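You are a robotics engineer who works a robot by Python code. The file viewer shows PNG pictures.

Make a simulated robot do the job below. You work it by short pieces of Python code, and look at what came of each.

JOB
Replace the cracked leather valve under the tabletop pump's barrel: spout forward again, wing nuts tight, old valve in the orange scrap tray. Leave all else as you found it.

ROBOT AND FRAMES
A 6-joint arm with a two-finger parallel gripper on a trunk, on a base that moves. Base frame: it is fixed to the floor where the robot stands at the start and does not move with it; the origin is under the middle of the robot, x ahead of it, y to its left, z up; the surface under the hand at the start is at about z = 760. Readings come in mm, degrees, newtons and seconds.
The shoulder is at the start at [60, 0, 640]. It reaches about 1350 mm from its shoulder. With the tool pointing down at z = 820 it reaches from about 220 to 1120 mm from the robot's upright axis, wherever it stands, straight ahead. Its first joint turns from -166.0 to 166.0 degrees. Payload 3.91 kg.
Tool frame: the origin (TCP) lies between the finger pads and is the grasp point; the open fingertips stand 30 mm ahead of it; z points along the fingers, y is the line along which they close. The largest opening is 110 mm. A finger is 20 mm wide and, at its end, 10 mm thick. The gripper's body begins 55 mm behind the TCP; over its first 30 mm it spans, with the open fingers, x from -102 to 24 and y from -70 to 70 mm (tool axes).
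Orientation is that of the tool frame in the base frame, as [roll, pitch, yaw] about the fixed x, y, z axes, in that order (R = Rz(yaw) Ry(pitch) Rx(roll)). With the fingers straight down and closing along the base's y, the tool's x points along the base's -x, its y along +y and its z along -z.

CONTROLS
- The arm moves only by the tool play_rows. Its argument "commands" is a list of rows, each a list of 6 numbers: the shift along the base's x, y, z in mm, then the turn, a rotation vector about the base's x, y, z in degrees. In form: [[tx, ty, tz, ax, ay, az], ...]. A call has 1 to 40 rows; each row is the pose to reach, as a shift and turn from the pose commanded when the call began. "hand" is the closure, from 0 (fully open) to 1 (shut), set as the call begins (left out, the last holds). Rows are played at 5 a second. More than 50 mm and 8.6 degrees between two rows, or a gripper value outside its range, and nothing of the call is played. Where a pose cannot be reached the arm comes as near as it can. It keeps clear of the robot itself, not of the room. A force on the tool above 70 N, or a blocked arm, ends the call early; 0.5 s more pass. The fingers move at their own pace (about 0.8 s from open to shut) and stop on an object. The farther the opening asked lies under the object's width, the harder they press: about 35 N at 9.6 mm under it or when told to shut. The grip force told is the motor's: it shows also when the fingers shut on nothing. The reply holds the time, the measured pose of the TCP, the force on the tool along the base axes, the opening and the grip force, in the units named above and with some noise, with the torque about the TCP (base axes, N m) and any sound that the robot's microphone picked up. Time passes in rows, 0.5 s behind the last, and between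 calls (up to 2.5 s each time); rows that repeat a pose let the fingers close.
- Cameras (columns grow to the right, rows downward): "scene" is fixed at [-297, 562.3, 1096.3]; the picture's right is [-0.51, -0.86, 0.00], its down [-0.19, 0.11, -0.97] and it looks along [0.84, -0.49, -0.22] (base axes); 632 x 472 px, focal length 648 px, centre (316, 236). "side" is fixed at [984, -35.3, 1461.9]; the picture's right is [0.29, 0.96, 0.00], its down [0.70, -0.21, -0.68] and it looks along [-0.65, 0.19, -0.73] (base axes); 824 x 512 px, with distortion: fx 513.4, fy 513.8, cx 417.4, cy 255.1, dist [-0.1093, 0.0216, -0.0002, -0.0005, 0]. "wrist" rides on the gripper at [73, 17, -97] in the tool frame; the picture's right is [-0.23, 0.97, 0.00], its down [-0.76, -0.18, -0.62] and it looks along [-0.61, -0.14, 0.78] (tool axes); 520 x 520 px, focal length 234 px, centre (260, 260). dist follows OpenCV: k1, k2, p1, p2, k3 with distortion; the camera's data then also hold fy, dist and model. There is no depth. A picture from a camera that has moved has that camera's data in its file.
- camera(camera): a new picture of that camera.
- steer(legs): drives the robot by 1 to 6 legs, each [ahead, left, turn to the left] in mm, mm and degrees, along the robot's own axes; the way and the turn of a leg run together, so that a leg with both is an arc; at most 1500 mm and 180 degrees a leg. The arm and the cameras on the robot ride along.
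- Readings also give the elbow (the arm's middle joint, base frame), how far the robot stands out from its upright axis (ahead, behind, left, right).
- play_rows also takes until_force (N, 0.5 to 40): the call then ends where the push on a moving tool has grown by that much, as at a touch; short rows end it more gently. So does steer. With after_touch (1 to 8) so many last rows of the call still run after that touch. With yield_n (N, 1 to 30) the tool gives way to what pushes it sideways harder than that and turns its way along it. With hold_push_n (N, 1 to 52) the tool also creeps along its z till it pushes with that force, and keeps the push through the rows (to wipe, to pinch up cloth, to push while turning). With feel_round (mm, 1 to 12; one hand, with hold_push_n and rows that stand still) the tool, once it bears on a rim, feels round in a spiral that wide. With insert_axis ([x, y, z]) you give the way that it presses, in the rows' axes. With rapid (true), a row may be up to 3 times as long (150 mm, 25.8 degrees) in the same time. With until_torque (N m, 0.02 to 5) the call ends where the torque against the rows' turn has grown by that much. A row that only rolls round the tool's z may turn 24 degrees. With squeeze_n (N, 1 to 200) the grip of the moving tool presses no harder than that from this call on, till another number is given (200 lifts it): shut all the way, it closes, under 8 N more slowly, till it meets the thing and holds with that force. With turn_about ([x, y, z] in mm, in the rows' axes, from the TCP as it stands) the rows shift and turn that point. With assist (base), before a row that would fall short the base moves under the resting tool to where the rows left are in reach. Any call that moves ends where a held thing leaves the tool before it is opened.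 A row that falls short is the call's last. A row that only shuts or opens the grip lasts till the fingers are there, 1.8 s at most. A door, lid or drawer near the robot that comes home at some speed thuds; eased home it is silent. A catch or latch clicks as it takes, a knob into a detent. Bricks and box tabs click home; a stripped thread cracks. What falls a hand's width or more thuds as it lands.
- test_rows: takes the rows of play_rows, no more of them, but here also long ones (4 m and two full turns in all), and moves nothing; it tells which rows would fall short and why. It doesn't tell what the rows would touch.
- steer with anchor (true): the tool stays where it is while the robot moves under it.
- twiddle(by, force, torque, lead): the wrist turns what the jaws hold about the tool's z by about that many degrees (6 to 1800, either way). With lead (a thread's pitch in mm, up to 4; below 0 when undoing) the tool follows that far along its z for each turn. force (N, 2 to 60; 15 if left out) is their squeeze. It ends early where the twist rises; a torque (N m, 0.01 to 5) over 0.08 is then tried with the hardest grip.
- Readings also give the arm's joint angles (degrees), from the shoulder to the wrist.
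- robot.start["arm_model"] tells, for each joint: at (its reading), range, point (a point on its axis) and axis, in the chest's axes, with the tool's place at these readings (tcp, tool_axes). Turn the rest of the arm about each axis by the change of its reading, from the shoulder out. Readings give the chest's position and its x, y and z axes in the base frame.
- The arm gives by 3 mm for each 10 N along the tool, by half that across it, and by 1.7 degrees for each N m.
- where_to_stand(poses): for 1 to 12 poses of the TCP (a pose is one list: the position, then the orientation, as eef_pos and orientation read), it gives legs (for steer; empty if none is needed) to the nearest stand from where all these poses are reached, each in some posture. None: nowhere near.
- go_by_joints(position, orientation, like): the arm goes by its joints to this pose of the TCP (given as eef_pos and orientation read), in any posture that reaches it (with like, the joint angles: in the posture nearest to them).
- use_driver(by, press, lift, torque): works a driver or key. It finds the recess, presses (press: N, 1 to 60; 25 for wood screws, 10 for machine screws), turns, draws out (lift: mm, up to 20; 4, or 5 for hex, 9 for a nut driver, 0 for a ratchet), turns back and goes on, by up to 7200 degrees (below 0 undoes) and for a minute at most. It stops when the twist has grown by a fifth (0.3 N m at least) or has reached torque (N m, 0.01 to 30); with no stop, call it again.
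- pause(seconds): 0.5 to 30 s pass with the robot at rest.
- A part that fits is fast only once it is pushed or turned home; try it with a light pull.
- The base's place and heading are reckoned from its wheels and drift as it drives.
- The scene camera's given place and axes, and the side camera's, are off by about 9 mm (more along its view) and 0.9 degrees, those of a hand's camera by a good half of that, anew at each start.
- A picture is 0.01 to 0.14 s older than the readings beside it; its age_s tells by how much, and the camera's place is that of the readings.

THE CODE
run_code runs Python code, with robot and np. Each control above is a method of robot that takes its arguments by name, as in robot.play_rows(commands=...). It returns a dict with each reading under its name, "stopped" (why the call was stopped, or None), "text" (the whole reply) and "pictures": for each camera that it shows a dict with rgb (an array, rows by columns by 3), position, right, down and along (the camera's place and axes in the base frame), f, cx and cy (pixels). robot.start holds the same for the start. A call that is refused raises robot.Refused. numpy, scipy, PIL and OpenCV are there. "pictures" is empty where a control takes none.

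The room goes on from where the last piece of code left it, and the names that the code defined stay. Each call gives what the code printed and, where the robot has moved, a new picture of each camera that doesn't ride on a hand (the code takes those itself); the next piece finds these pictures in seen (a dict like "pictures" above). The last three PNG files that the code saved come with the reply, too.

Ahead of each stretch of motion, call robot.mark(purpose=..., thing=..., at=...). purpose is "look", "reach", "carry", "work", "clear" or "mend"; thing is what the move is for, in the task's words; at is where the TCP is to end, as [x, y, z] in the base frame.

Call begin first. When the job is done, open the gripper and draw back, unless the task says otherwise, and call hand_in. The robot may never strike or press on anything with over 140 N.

Request:
begin()

```text
The code runs in /workdir/runs/start0.
time: 0.0
eef_pos: [662.8, -73.7, 1051.8]
orientation: [-179.9, -0.1, 180.0]
contact_force: [0.4, 0.3, 0.2]
wrist_torque: [-0.01, -0.01, -0.03]
grip_width: 110.3
gripper_force: 0.0
joint angles: [7.0, 0.8, 0.0, 91.1, 0.0, 88.0, -7.0]
elbow: [115.8, -6.2, 1230.4]
robot x, y, heading: [4.3, 2.3, -0.2]
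stands out: [770.0, 305.0, 305.0, 305.0]
chest position: [63.1, 0.3, 640.0]
chest axes: [[1.0, 0.0, -0.0031], [0.0, 1.0, 0.0003], [0.0031, -0.0003, 1.0]]
at 0 s; pictures: scene, side
```

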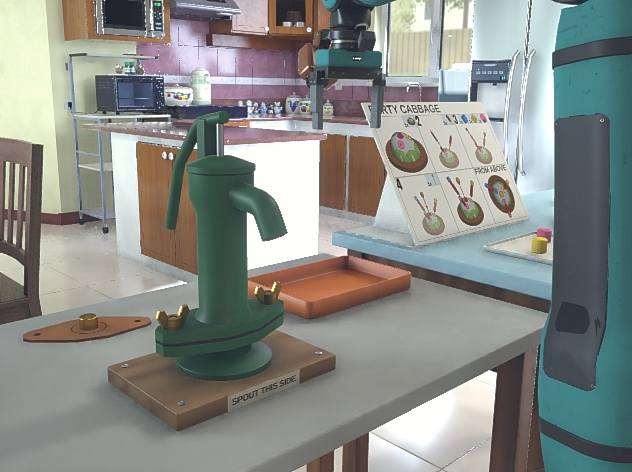

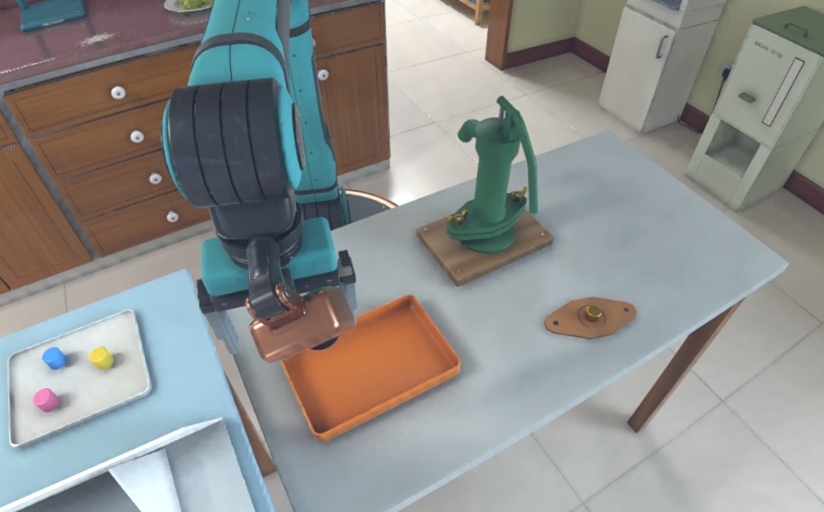

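```python
import numpy as np, cv2, os
from PIL import Image
print(os.getcwd())
s=robot.start
for k,v in s.items():
    if k!='pictures': print(k, v)
for k,p in s['pictures'].items():
    print(k,{a:(b if a!='rgb' else b.shape) for a,b in p.items()})
def save(img,name,box=None,scale=1):
    im=Image.fromarray(img)
    if box: im=im.crop(box)
    if scale!=1: im=im.resize((int(im.width*scale),int(im.height*scale)),Image.BICUBIC)
    im.save(name)
r=robot.camera(camera='wrist')
print(r.keys())
w0=r['pictures']['wrist']
print({a:(b if a!='rgb' else b.shape) for a,b in w0.items()})
save(w0['rgb'],'w0.png',scale=2)
save(s['pictures']['scene']['rgb'],'sc.png',(0,90,430,450),3)
save(s['pictures']['side']['rgb'],'sd.png',(390,80,660,360),4)
```

```text
/workdir/runs/start0
stopped None
text time: 0.0
eef_pos: [662.8, -73.7, 1051.8]
orientation: [-179.9, -0.1, 180.0]
contact_force: [0.4, 0.3, 0.2]
wrist_torque: [-0.01, -0.01, -0.03]
grip_width: 110.3
gripper_force: 0.0
joint angles: [7.0, 0.8, 0.0, 91.1, 0.0, 88.0, -7.0]
elbow: [115.8, -6.2, 1230.4]
robot x, y, heading: [4.3, 2.3, -0.2]
stands out: [770.0, 305.0, 305.0, 305.0]
chest position: [63.1, 0.3, 640.0]
chest axes: [[1.0, 0.0, -0.0031], [0.0, 1.0, 0.0003], [0.0031, -0.0003, 1.0]]
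time 0.0
eef_pos [662.8, -73.7, 1051.8]
orientation [-179.9, -0.1, 180.0]
contact_force [0.4, 0.3, 0.2]
wrist_torque [-0.01, -0.01, -0.03]
grip_width 110.3
gripper_force 0.0
joint angles [7.0, 0.8, 0.0, 91.1, 0.0, 88.0, -7.0]
elbow [115.8, -6.2, 1230.4]
robot x, y, heading [4.3, 2.3, -0.2]
stands out [770.0, 305.0, 305.0, 305.0]
chest position [63.1, 0.3, 640.0]
chest axes [[1.0, 0.0, -0.0031], [0.0, 1.0, 0.0003], [0.0031, -0.0003, 1.0]]
arm_model {'at': [6.98, 0.85, 0.0, 91.05, 0.0, 87.97, -6.98], 'range': [[-164.0, 164.0], [-84.0, 118.0], [0.0, 0.0], [2.0, 147.0], [-164.0, 164.0], [-115.0, 115.0], [-172.0, 172.0]], 'point': [[-1.5, 0.1, -149.3], [-2.0, 0.2, 0.7], [0.1, -0.1, 178.5], [50.8, -6.4, 592.9], [225.9, -27.8, 633.9], [595.1, -73.0, 622.7], [595.4, -73.0, 552.7]], 'axis': [[0.0031, -0.0003, -1.0], [0.1215, 0.9926, 0.0001], [0.0, 0.0, 0.0], [0.1215, 0.9926, 0.0001], [0.9921, -0.1214, -0.0301], [0.1215, 0.9926, 0.0002], [0.0052, -0.0005, -1.0]], 'slides': [False, False, False, False, False, False, False], 'tcp': [596.1, -73.1, 417.7], 'tool_axes': [[-1.0, 0.0, -0.0052], [0.0, 1.0, -0.0005], [0.0052, -0.0005, -1.0]]}
scene {'position': array([-297. ,  562.3, 1096.3]), 'right': array([-0.5076, -0.8616,  0.    ]), 'down': array([-0.1936,  0.1141, -0.9744]), 'along': array([ 0.8396, -0.4946, -0.2247]), 'f': 648.4, 'cx': 316.0, 'cy': 236.0, 'age_s': 0.116, 'rgb': (472, 632, 3)}
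wrist {'position': array([ 590.2,  -57.1, 1151. ]), 'right': array([0.2263, 0.974 , 0.0014]), 'down': array([ 0.7623, -0.178 ,  0.6223]), 'along': array([ 0.6065, -0.1398, -0.7827]), 'f': 234.2, 'cx': 260.0, 'cy': 260.0, 'age_s': 0.046, 'rgb': (520, 520, 3)}
side {'position': array([ 984. ,  -35.3, 1461.9]), 'right': array([0.2855, 0.9584, 0.    ]), 'down': array([ 0.7017, -0.2091, -0.6811]), 'along': array([-0.6527,  0.1945, -0.7322]), 'f': 513.4, 'cx': 417.4, 'cy': 255.1, 'fy': 513.8, 'dist': array([-0.1093,  0.0216, -0.0002, -0.0005,  0.    ]), 'model': 'radial', 'age_s': 0.084, 'rgb': (512, 824, 3)}
dict_keys(['stopped', 'text', 'taken', 'pictures'])
{'position': array([ 590.2,  -57.1, 1151. ]), 'right': array([0.2263, 0.974 , 0.0014]), 'down': array([ 0.7623, -0.178 ,  0.6223]), 'along': array([ 0.6065, -0.1398, -0.7827]), 'f': 234.2, 'cx': 260.0, 'cy': 260.0, 'age_s': 0.046, 'rgb': (520, 520, 3)}
at 0 s; pictures: w0.png, sc.png, sd.png
```

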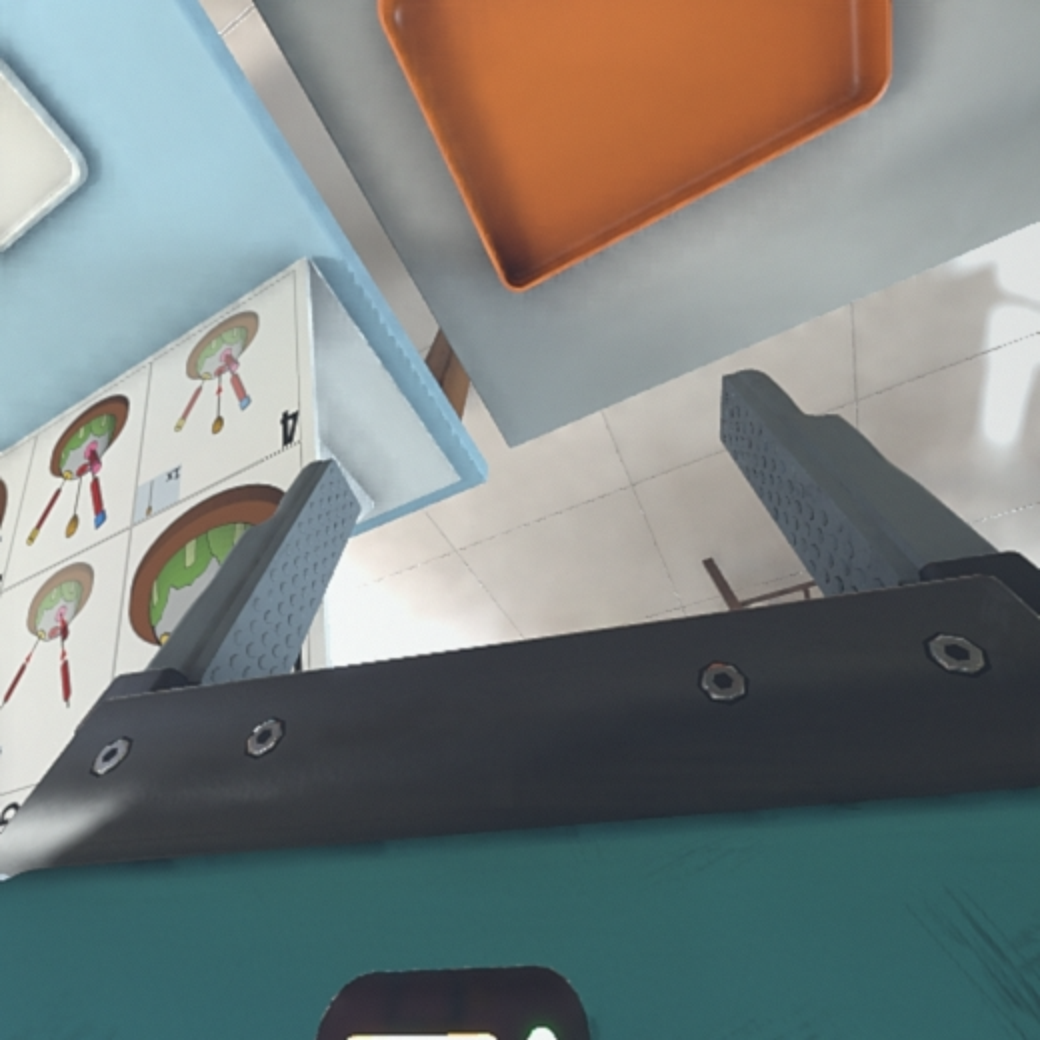

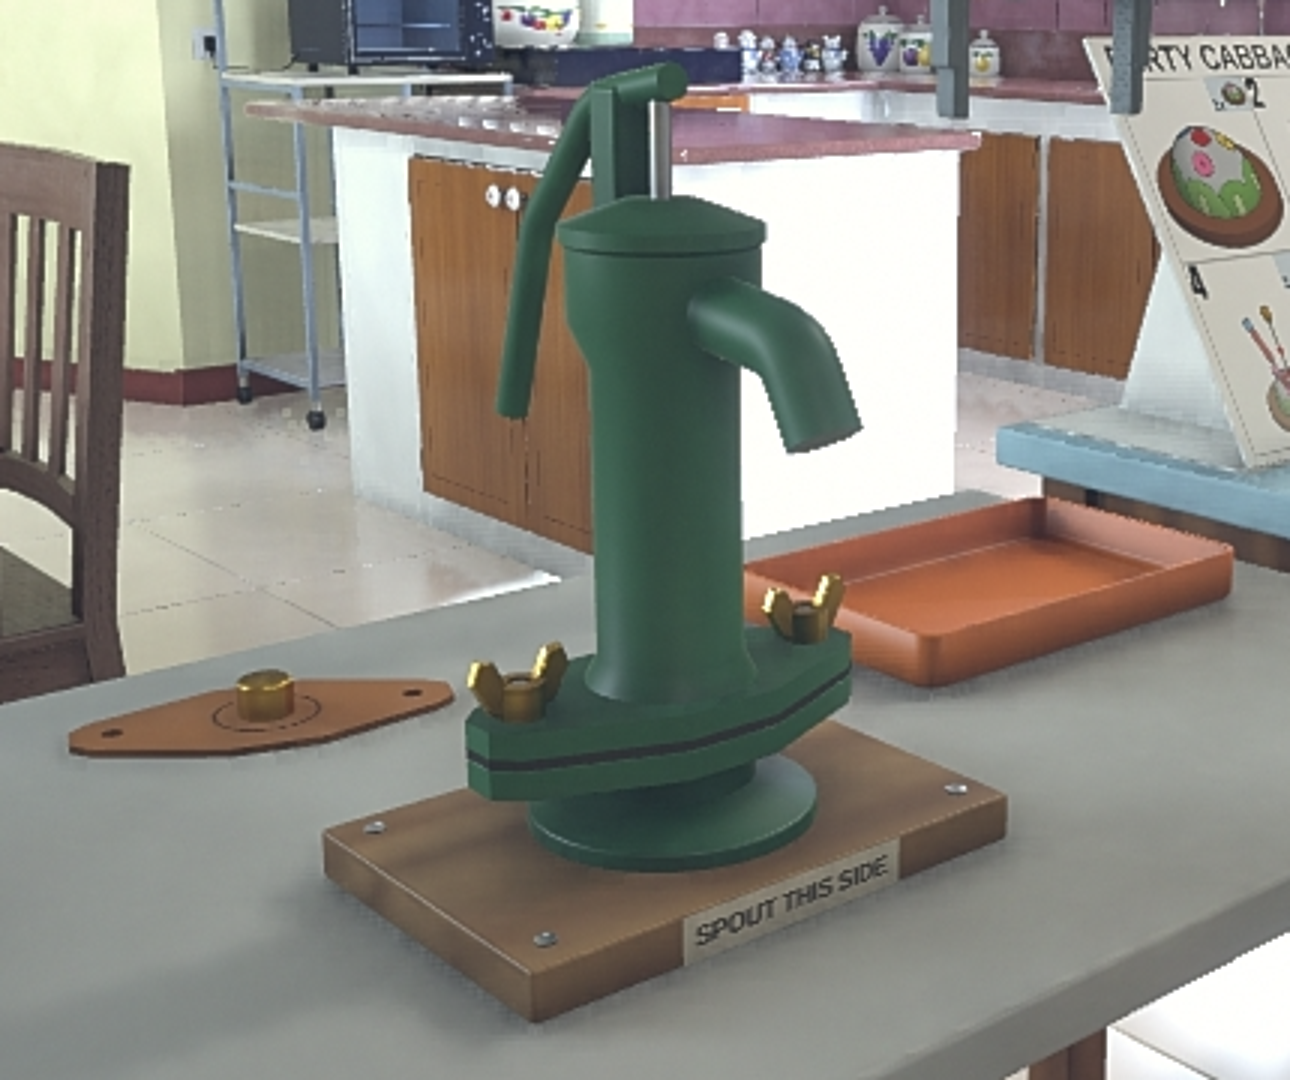

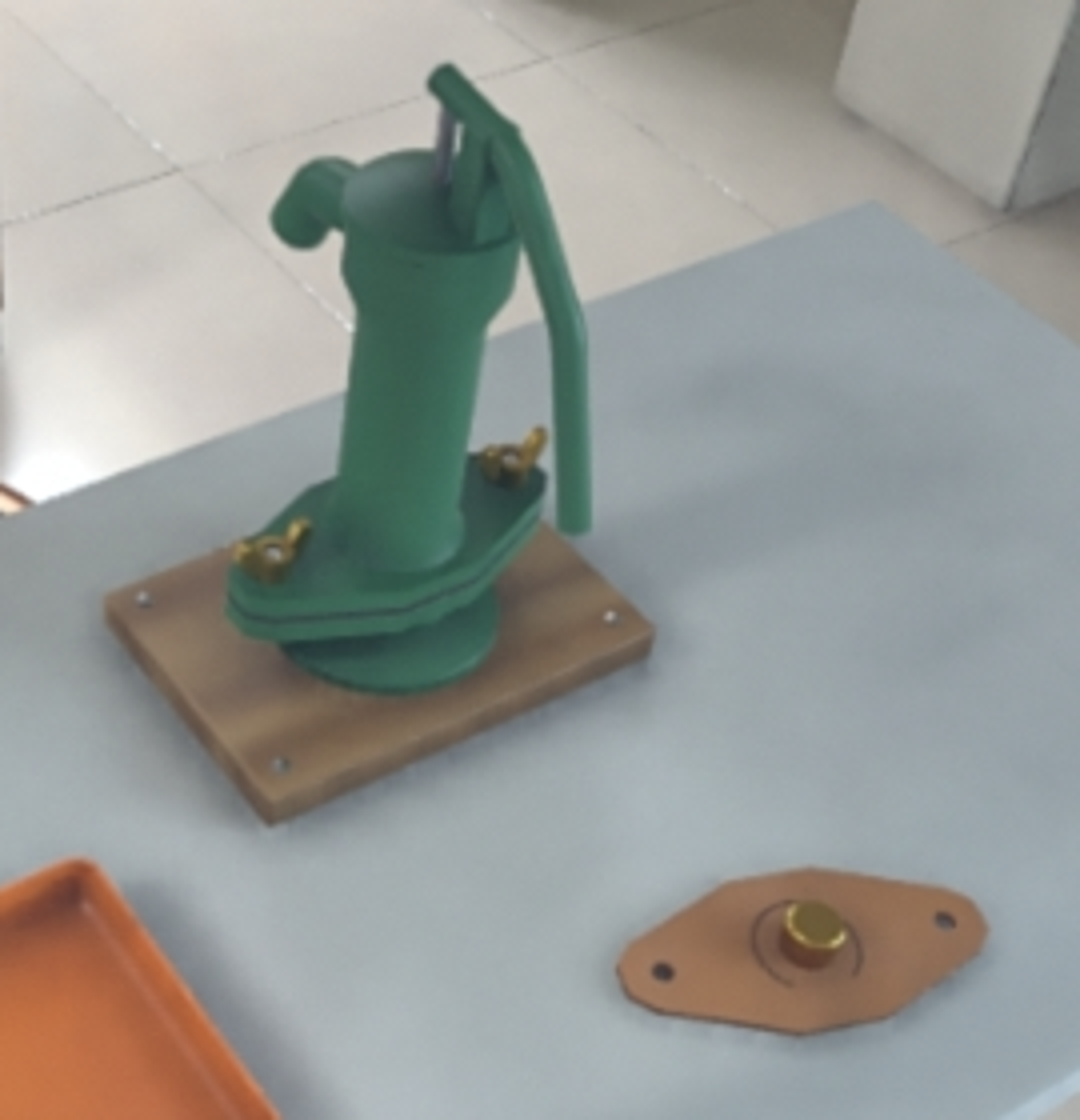

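```python
from scipy.spatial.transform import Rotation as Rot
from scipy.optimize import least_squares
np.set_printoptions(precision=1,suppress=True,linewidth=150)
def Kof(c): return np.array([[c['f'],0,c['cx']],[0,c.get('fy',c['f']),c['cy']],[0,0,1.]])
def ray(c,uv):
    uv=np.array(uv,float)
    if 'dist' in c:
        n=cv2.undistortPoints(uv.reshape(1,1,2),Kof(c),np.array(c['dist'],float)).ravel()
    else: n=(uv-[c['cx'],c['cy']])/c['f']
    d=n[0]*np.array(c['right'])+n[1]*np.array(c['down'])+np.array(c['along'])
    return np.array(c['position'],float),d/np.linalg.norm(d)
def proj(c,P):
    P=np.atleast_2d(np.array(P,float))-c['position']
    M=np.array([c['right'],c['down'],c['along']]);Q=P@M.T
    if 'dist' in c:
        return cv2.projectPoints(Q,np.zeros(3),np.zeros(3),Kof(c),np.array(c['dist'],float))[0].reshape(-1,2)
    return Q[:,:2]/Q[:,2:]*c['f']+[c['cx'],c['cy']]
def onz(c,uv,z):
    o,d=ray(c,uv);return o+d*(z-o[2])/d[2]
def tri(obs):
    A=np.zeros((3,3));b=np.zeros(3);R=[]
    for c,uv in obs:
        o,d=ray(c,uv);M=np.eye(3)-np.outer(d,d);A+=M;b+=M@o;R.append((M,o))
    P=np.linalg.solve(A,b)
    return P,np.array([np.linalg.norm(M@(P-o)) for M,o in R])
SC=s['pictures']['scene'];SD=s['pictures']['side']
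a=lambda x,y:((x+.5)/3-.5,(y+.5)/3+90-.5)
b=lambda x,y:((x+.5)/4+390-.5,(y+.5)/4+80-.5)
pts={'nutL stud':(a(520,682),b(511,459)),'nutR stud':(a(805,607),b(273,553)),
'weight top':(a(265,679),b(815,922)),'holeL':(a(112,733),b(945,920)),'holeR':(a(412,692),b(663,971)),
'screw backL':(a(374,827),b(610,617)),'screw frontR':(a(956,789),b(143,599)),
'board backL':(a(324,832),b(655,628)),'board frontR':(a(1006,797),b(105,598)),
'handle end':(a(512,414),b(574,528)),'handle top':(a(674,80),b(440,78)),'spout end':(a(825,440),b(297,222)),
'tray frontL':(a(930,640),(410,296)),'tray backR':(a(1040,497),(322,438)),'tray frontR':(a(1232,548),(272,340))}
for k,(u,v) in pts.items():
    print(k,*tri([(SC,u),(SD,v)]))
for uv in [(608,131),(787,265),(400,205),(387,511),(290,511),(235,350)]: print('table',onz(SD,uv,760))
for uv in [(410,296),(460,364),(322,438)]: print('tray',onz(SD,uv,785))
for uv in [(514/2,446/2),(515/2,290/2),(885/2,95/2),(380/2,5/2)]: print('wrist',onz(w0,uv,760),onz(w0,uv,785))
save(SD['rgb'],'sd2.png',(150,150,400,400),4)
save(SC['rgb'],'sc2.png',(280,0,420,140),6)
```

```text
nutL stud [348.8 352.9 852.7] [7.1 7.1]
nutR stud [379.4 224.6 852.9] [6.1 6.1]
weight top [584.8 397.2 786.4] [8.2 8.2]
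holeL [590.8 462.8 770.6] [8.6 8.6]
holeR [579.7 332.2 770.4] [8. 8.]
screw backL [397.5 394.7 786.4] [9.3 9.3]
screw frontR [326.1 183.8 785.4] [7.2 7.2]
board backL [408.  412.2 784.3] [8. 8.]
board frontR [316.6 167.  781.9] [6.4 6.4]
handle end [468.3 313.9 924.5] [6.2 6.2]
handle top [ 360.   284.2 1064.6] [4.5 4.5]
spout end [276.1 266.9 948.1] [5.7 5.7]
tray frontL [475.4 110.2 791.3] [6.7 6.7]
tray backR [675.2 -77.  791.9] [1.2 1.2]
tray frontR [ 513.1 -113.   800.6] [14.7 14.7]
table [ 91.1 723.7 760. ]
table [588.8 832.3 760. ]
table [213.4 157.  760. ]
table [782.4 -16.4 760. ]
table [ 748.  -138.5  760. ]
table [ 474.9 -191.3  760. ]
tray [466.8 105.9 785. ]
tray [614.3 142.1 785. ]
tray [671.2 -78.5 785. ]
wrist [ 804.6 -112.2  760. ] [ 790.9 -108.7  785. ]
wrist [672.8 -79.7 760. ] [667.5 -78.2 785. ]
wrist [616.7 169.6 760. ] [615.  155.1 785. ]
wrist [ 510.5 -119.8  760. ] [ 515.6 -115.8  785. ]
at 0 s; pictures: sd2.png, sc2.png
```

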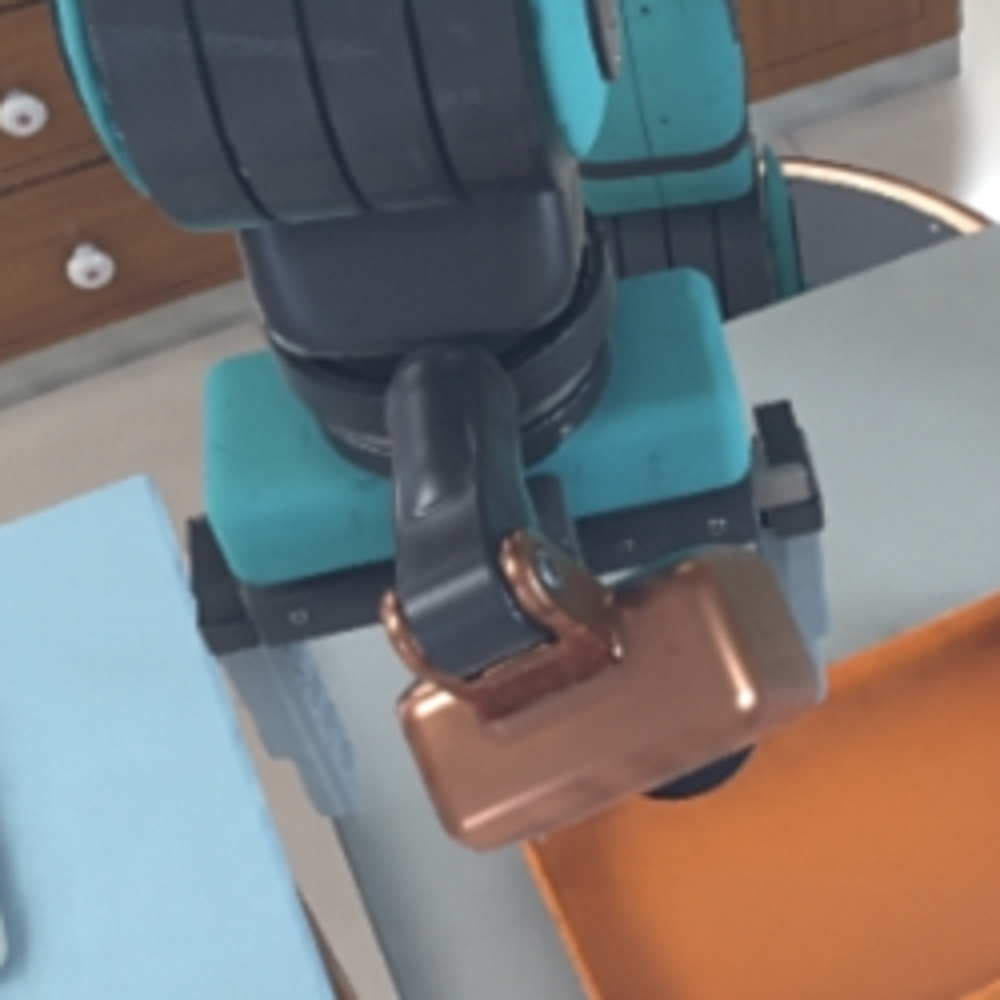

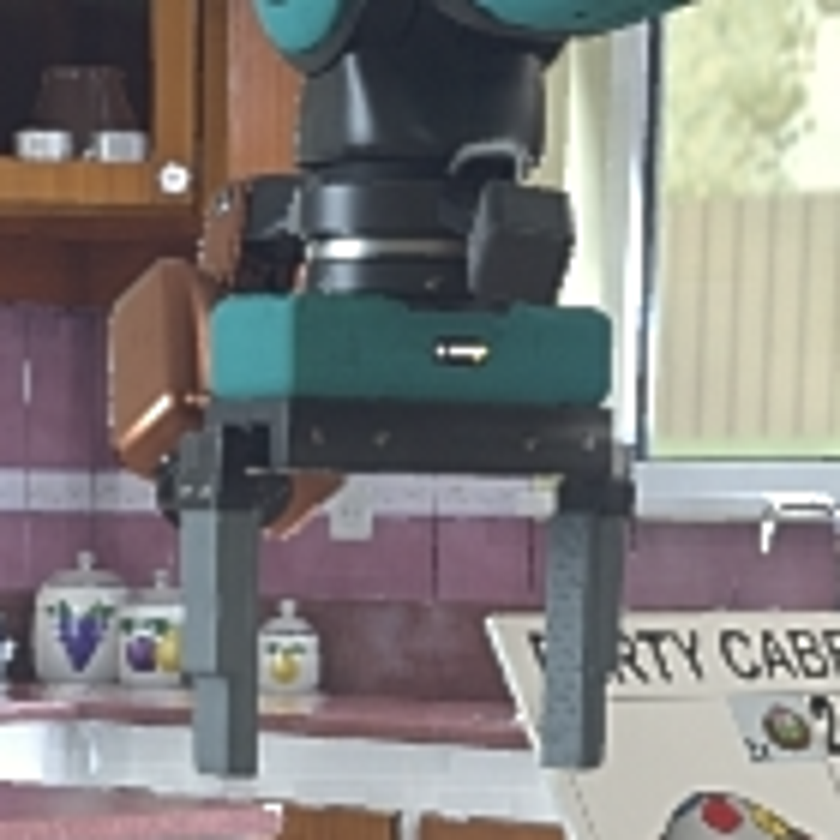

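```python
import time
def shot(cam,n=6):
    ps=[robot.camera(camera=cam)['pictures'][cam] for i in range(n)]
    p=dict(ps[-1]);p['rgb']=np.clip(np.mean([q['rgb'].astype(float) for q in ps],0)+.5,0,255).astype(np.uint8)
    for k in ('position','right','down','along'): p[k]=np.mean([q[k] for q in ps],0)
    return p
t=time.time()
SC0=shot('scene');SD0=shot('side');W0=shot('wrist')
print(time.time()-t, robot.camera(camera='scene')['text'])
from PIL import ImageDraw
def zoom(c,box,scale,name=None,marks=None,step=10,gamma=1.0):
    img=c['rgb'] if isinstance(c,dict) else c
    if gamma!=1: img=(255*(img/255.)**gamma).astype(np.uint8)
    im=Image.fromarray(img).crop(box);im=im.resize((im.width*scale,im.height*scale),Image.BICUBIC)
    d=ImageDraw.Draw(im)
    for x in range(-(-box[0]//step)*step,box[2],step):
        X=(x-box[0]+.5)*scale;d.line([X,0,X,8],fill='yellow');d.text((X+2,8),str(x),fill='yellow')
    for y in range(-(-box[1]//step)*step,box[3],step):
        Y=(y-box[1]+.5)*scale;d.line([0,Y,8,Y],fill='yellow');d.text((10,Y-4),str(y),fill='yellow')
    if marks is not None:
        for u,v in marks:
            X=(u-box[0]+.5)*scale;Y=(v-box[1]+.5)*scale
            d.ellipse([X-1.5,Y-1.5,X+1.5,Y+1.5],fill='red')
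    if name: im.save(name)
    return im
zoom(SC0,(145,270,295,390),8,'a.png',gamma=.75)
zoom(SD0,(435,175,545,265),10,'b.png',gamma=.75)
zoom(SC0,(15,300,160,355),8,'c.png')
```

```text
7.324820280075073 taken
at 0 s; pictures: a.png, b.png, c.png
```

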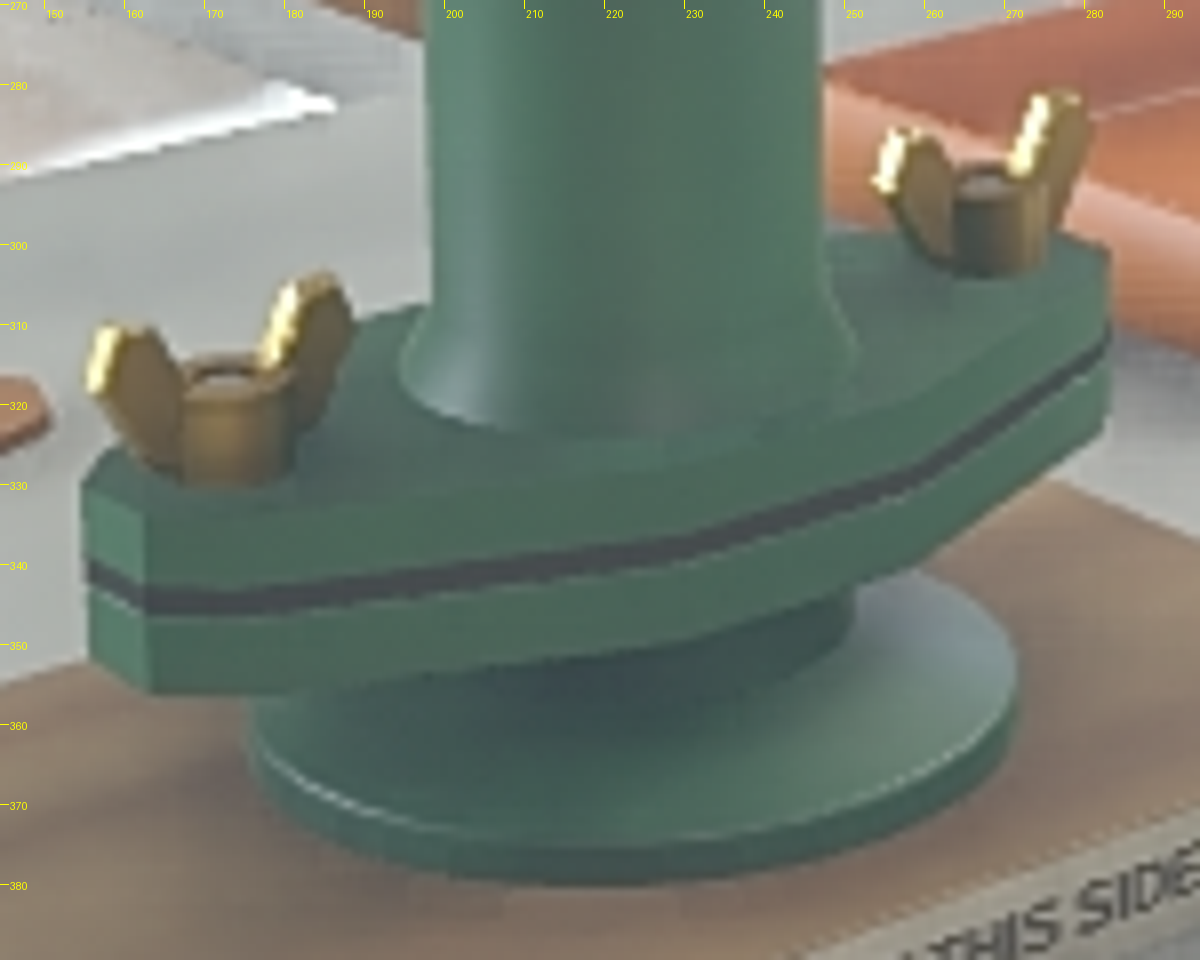

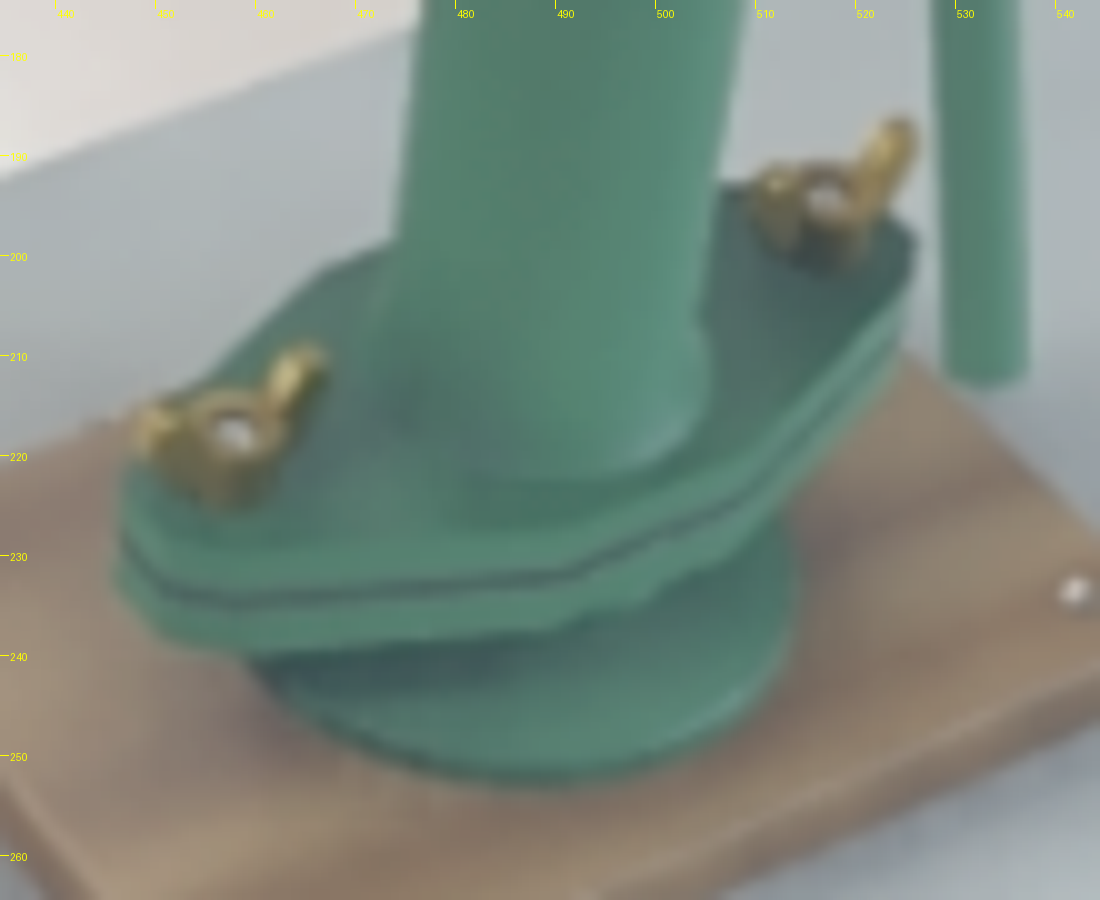

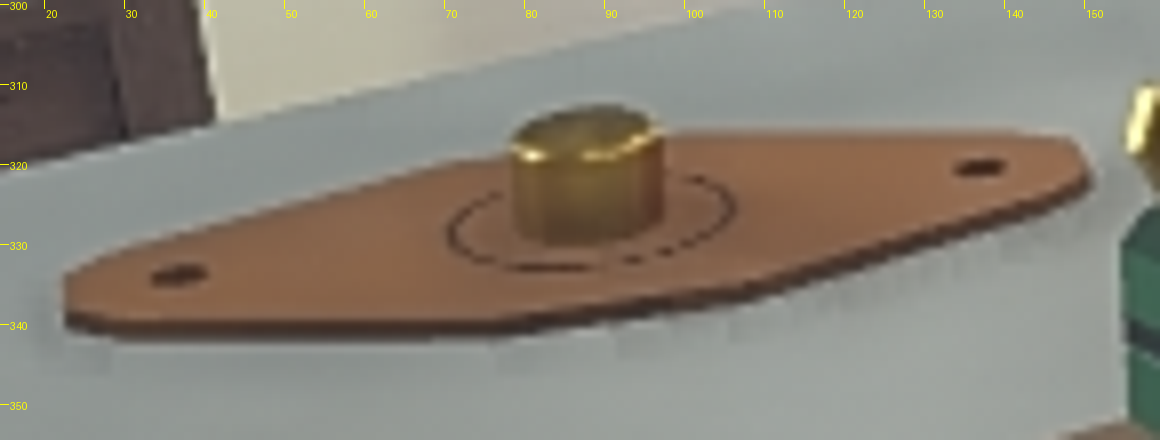

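```python
def RofE(o): return Rot.from_euler('xyz',o,degrees=True).as_matrix()
P0=np.array(s['eef_pos']);R0=RofE(s['orientation'])
tips=np.array([[x,y,30] for y in(-65.15,-55.15,55.15,65.15) for x in(-10,10)])
Wt=tips@R0.T+P0
print(proj(W0,Wt),proj(SC0,Wt),proj(SD0,Wt))
zoom(W0,(60,160,520,400),3,'a.png',marks=proj(W0,Wt),step=20,gamma=.7)
zoom(SC0,(295,60,395,140),12,'b.png',marks=proj(SC0,Wt))
zoom(SD0,(190,240,370,370),7,'c.png',marks=proj(SD0,Wt))
```

```text
[[171.9 255.9]
 [157.7 231.8]
 [185.3 253.2]
 [172.  228.8]
 [349.9 220.8]
 [350.1 190.6]
 [366.5 217.6]
 [368.3 186.7]] [[377.6 128.5]
 [384.2 129.1]
 [373.1 128.7]
 [379.6 129.3]
 [320.8 130.9]
 [326.8 131.5]
 [315.8 131.1]
 [321.8 131.7]] [[229.7 357.8]
 [228.7 341.7]
 [239.7 355.5]
 [238.4 339.5]
 [346.9 330.5]
 [343.2 315.5]
 [356.4 328.3]
 [352.5 313.3]]
at 0 s; pictures: a.png, b.png, c.png
```

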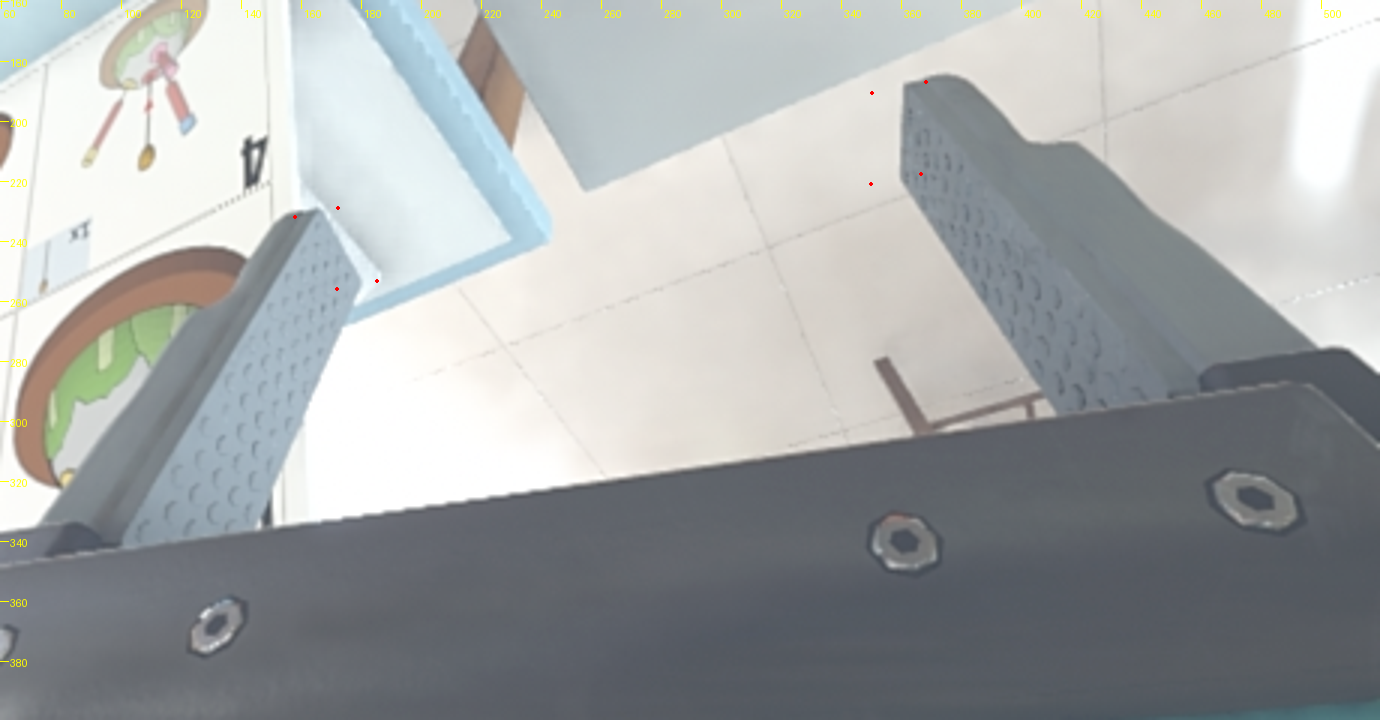

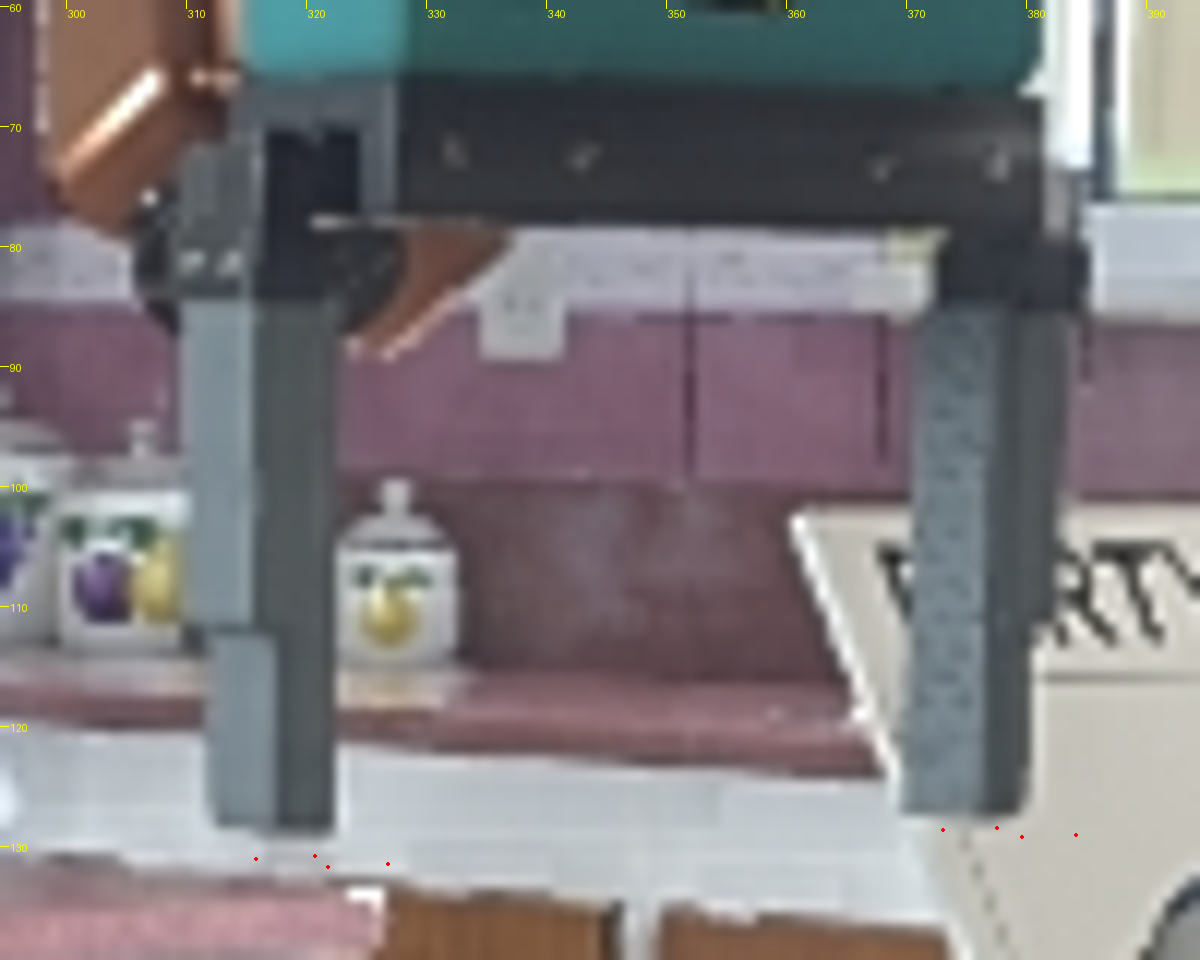

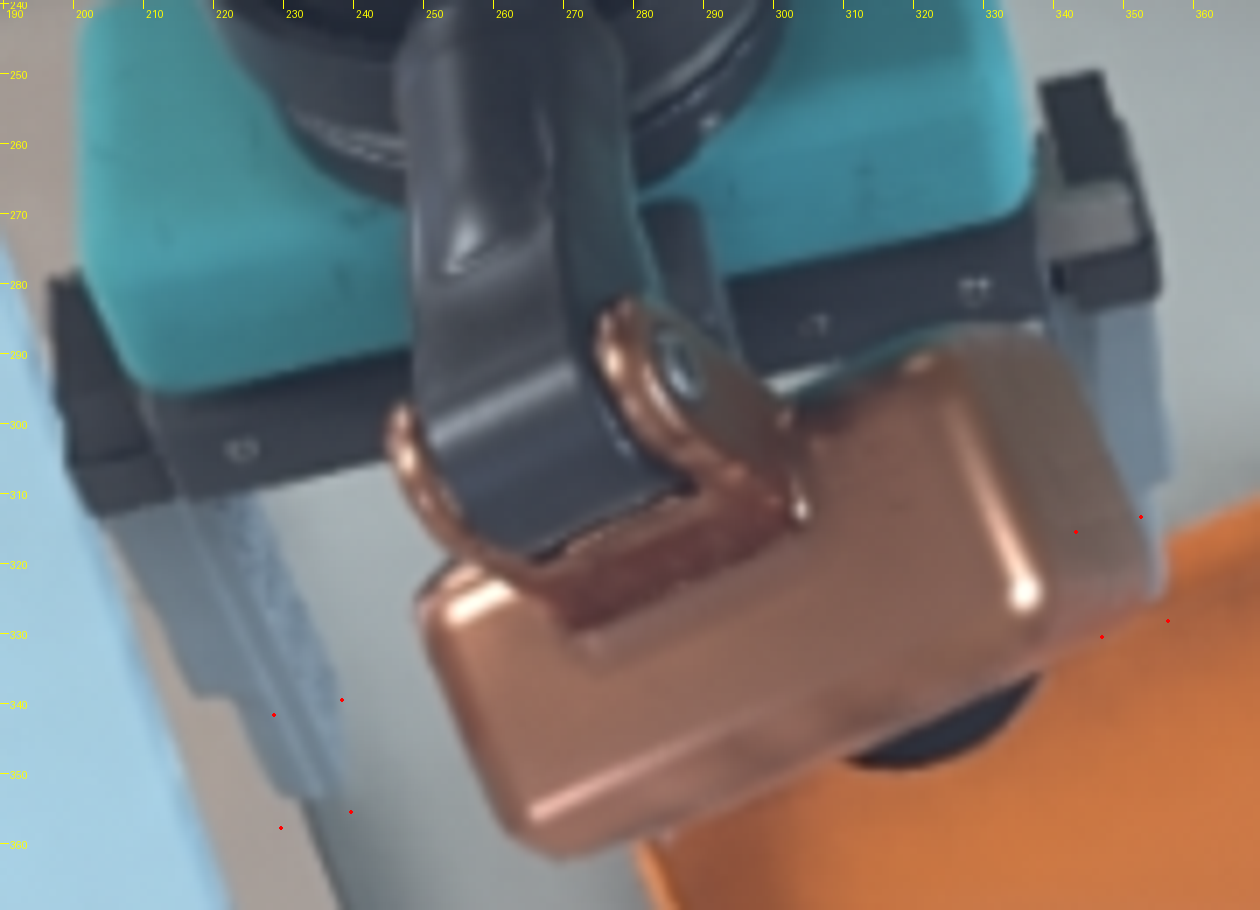

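```python
zoom(SC0,(95,240,425,440),4,'a.png',step=20)
zoom(SD0,(260,190,650,450),4,'b.png',step=20)
zoom(W0,(0,0,520,270),3,'c.png',step=20)
```

```text
at 0 s; pictures: a.png, b.png, c.png
```

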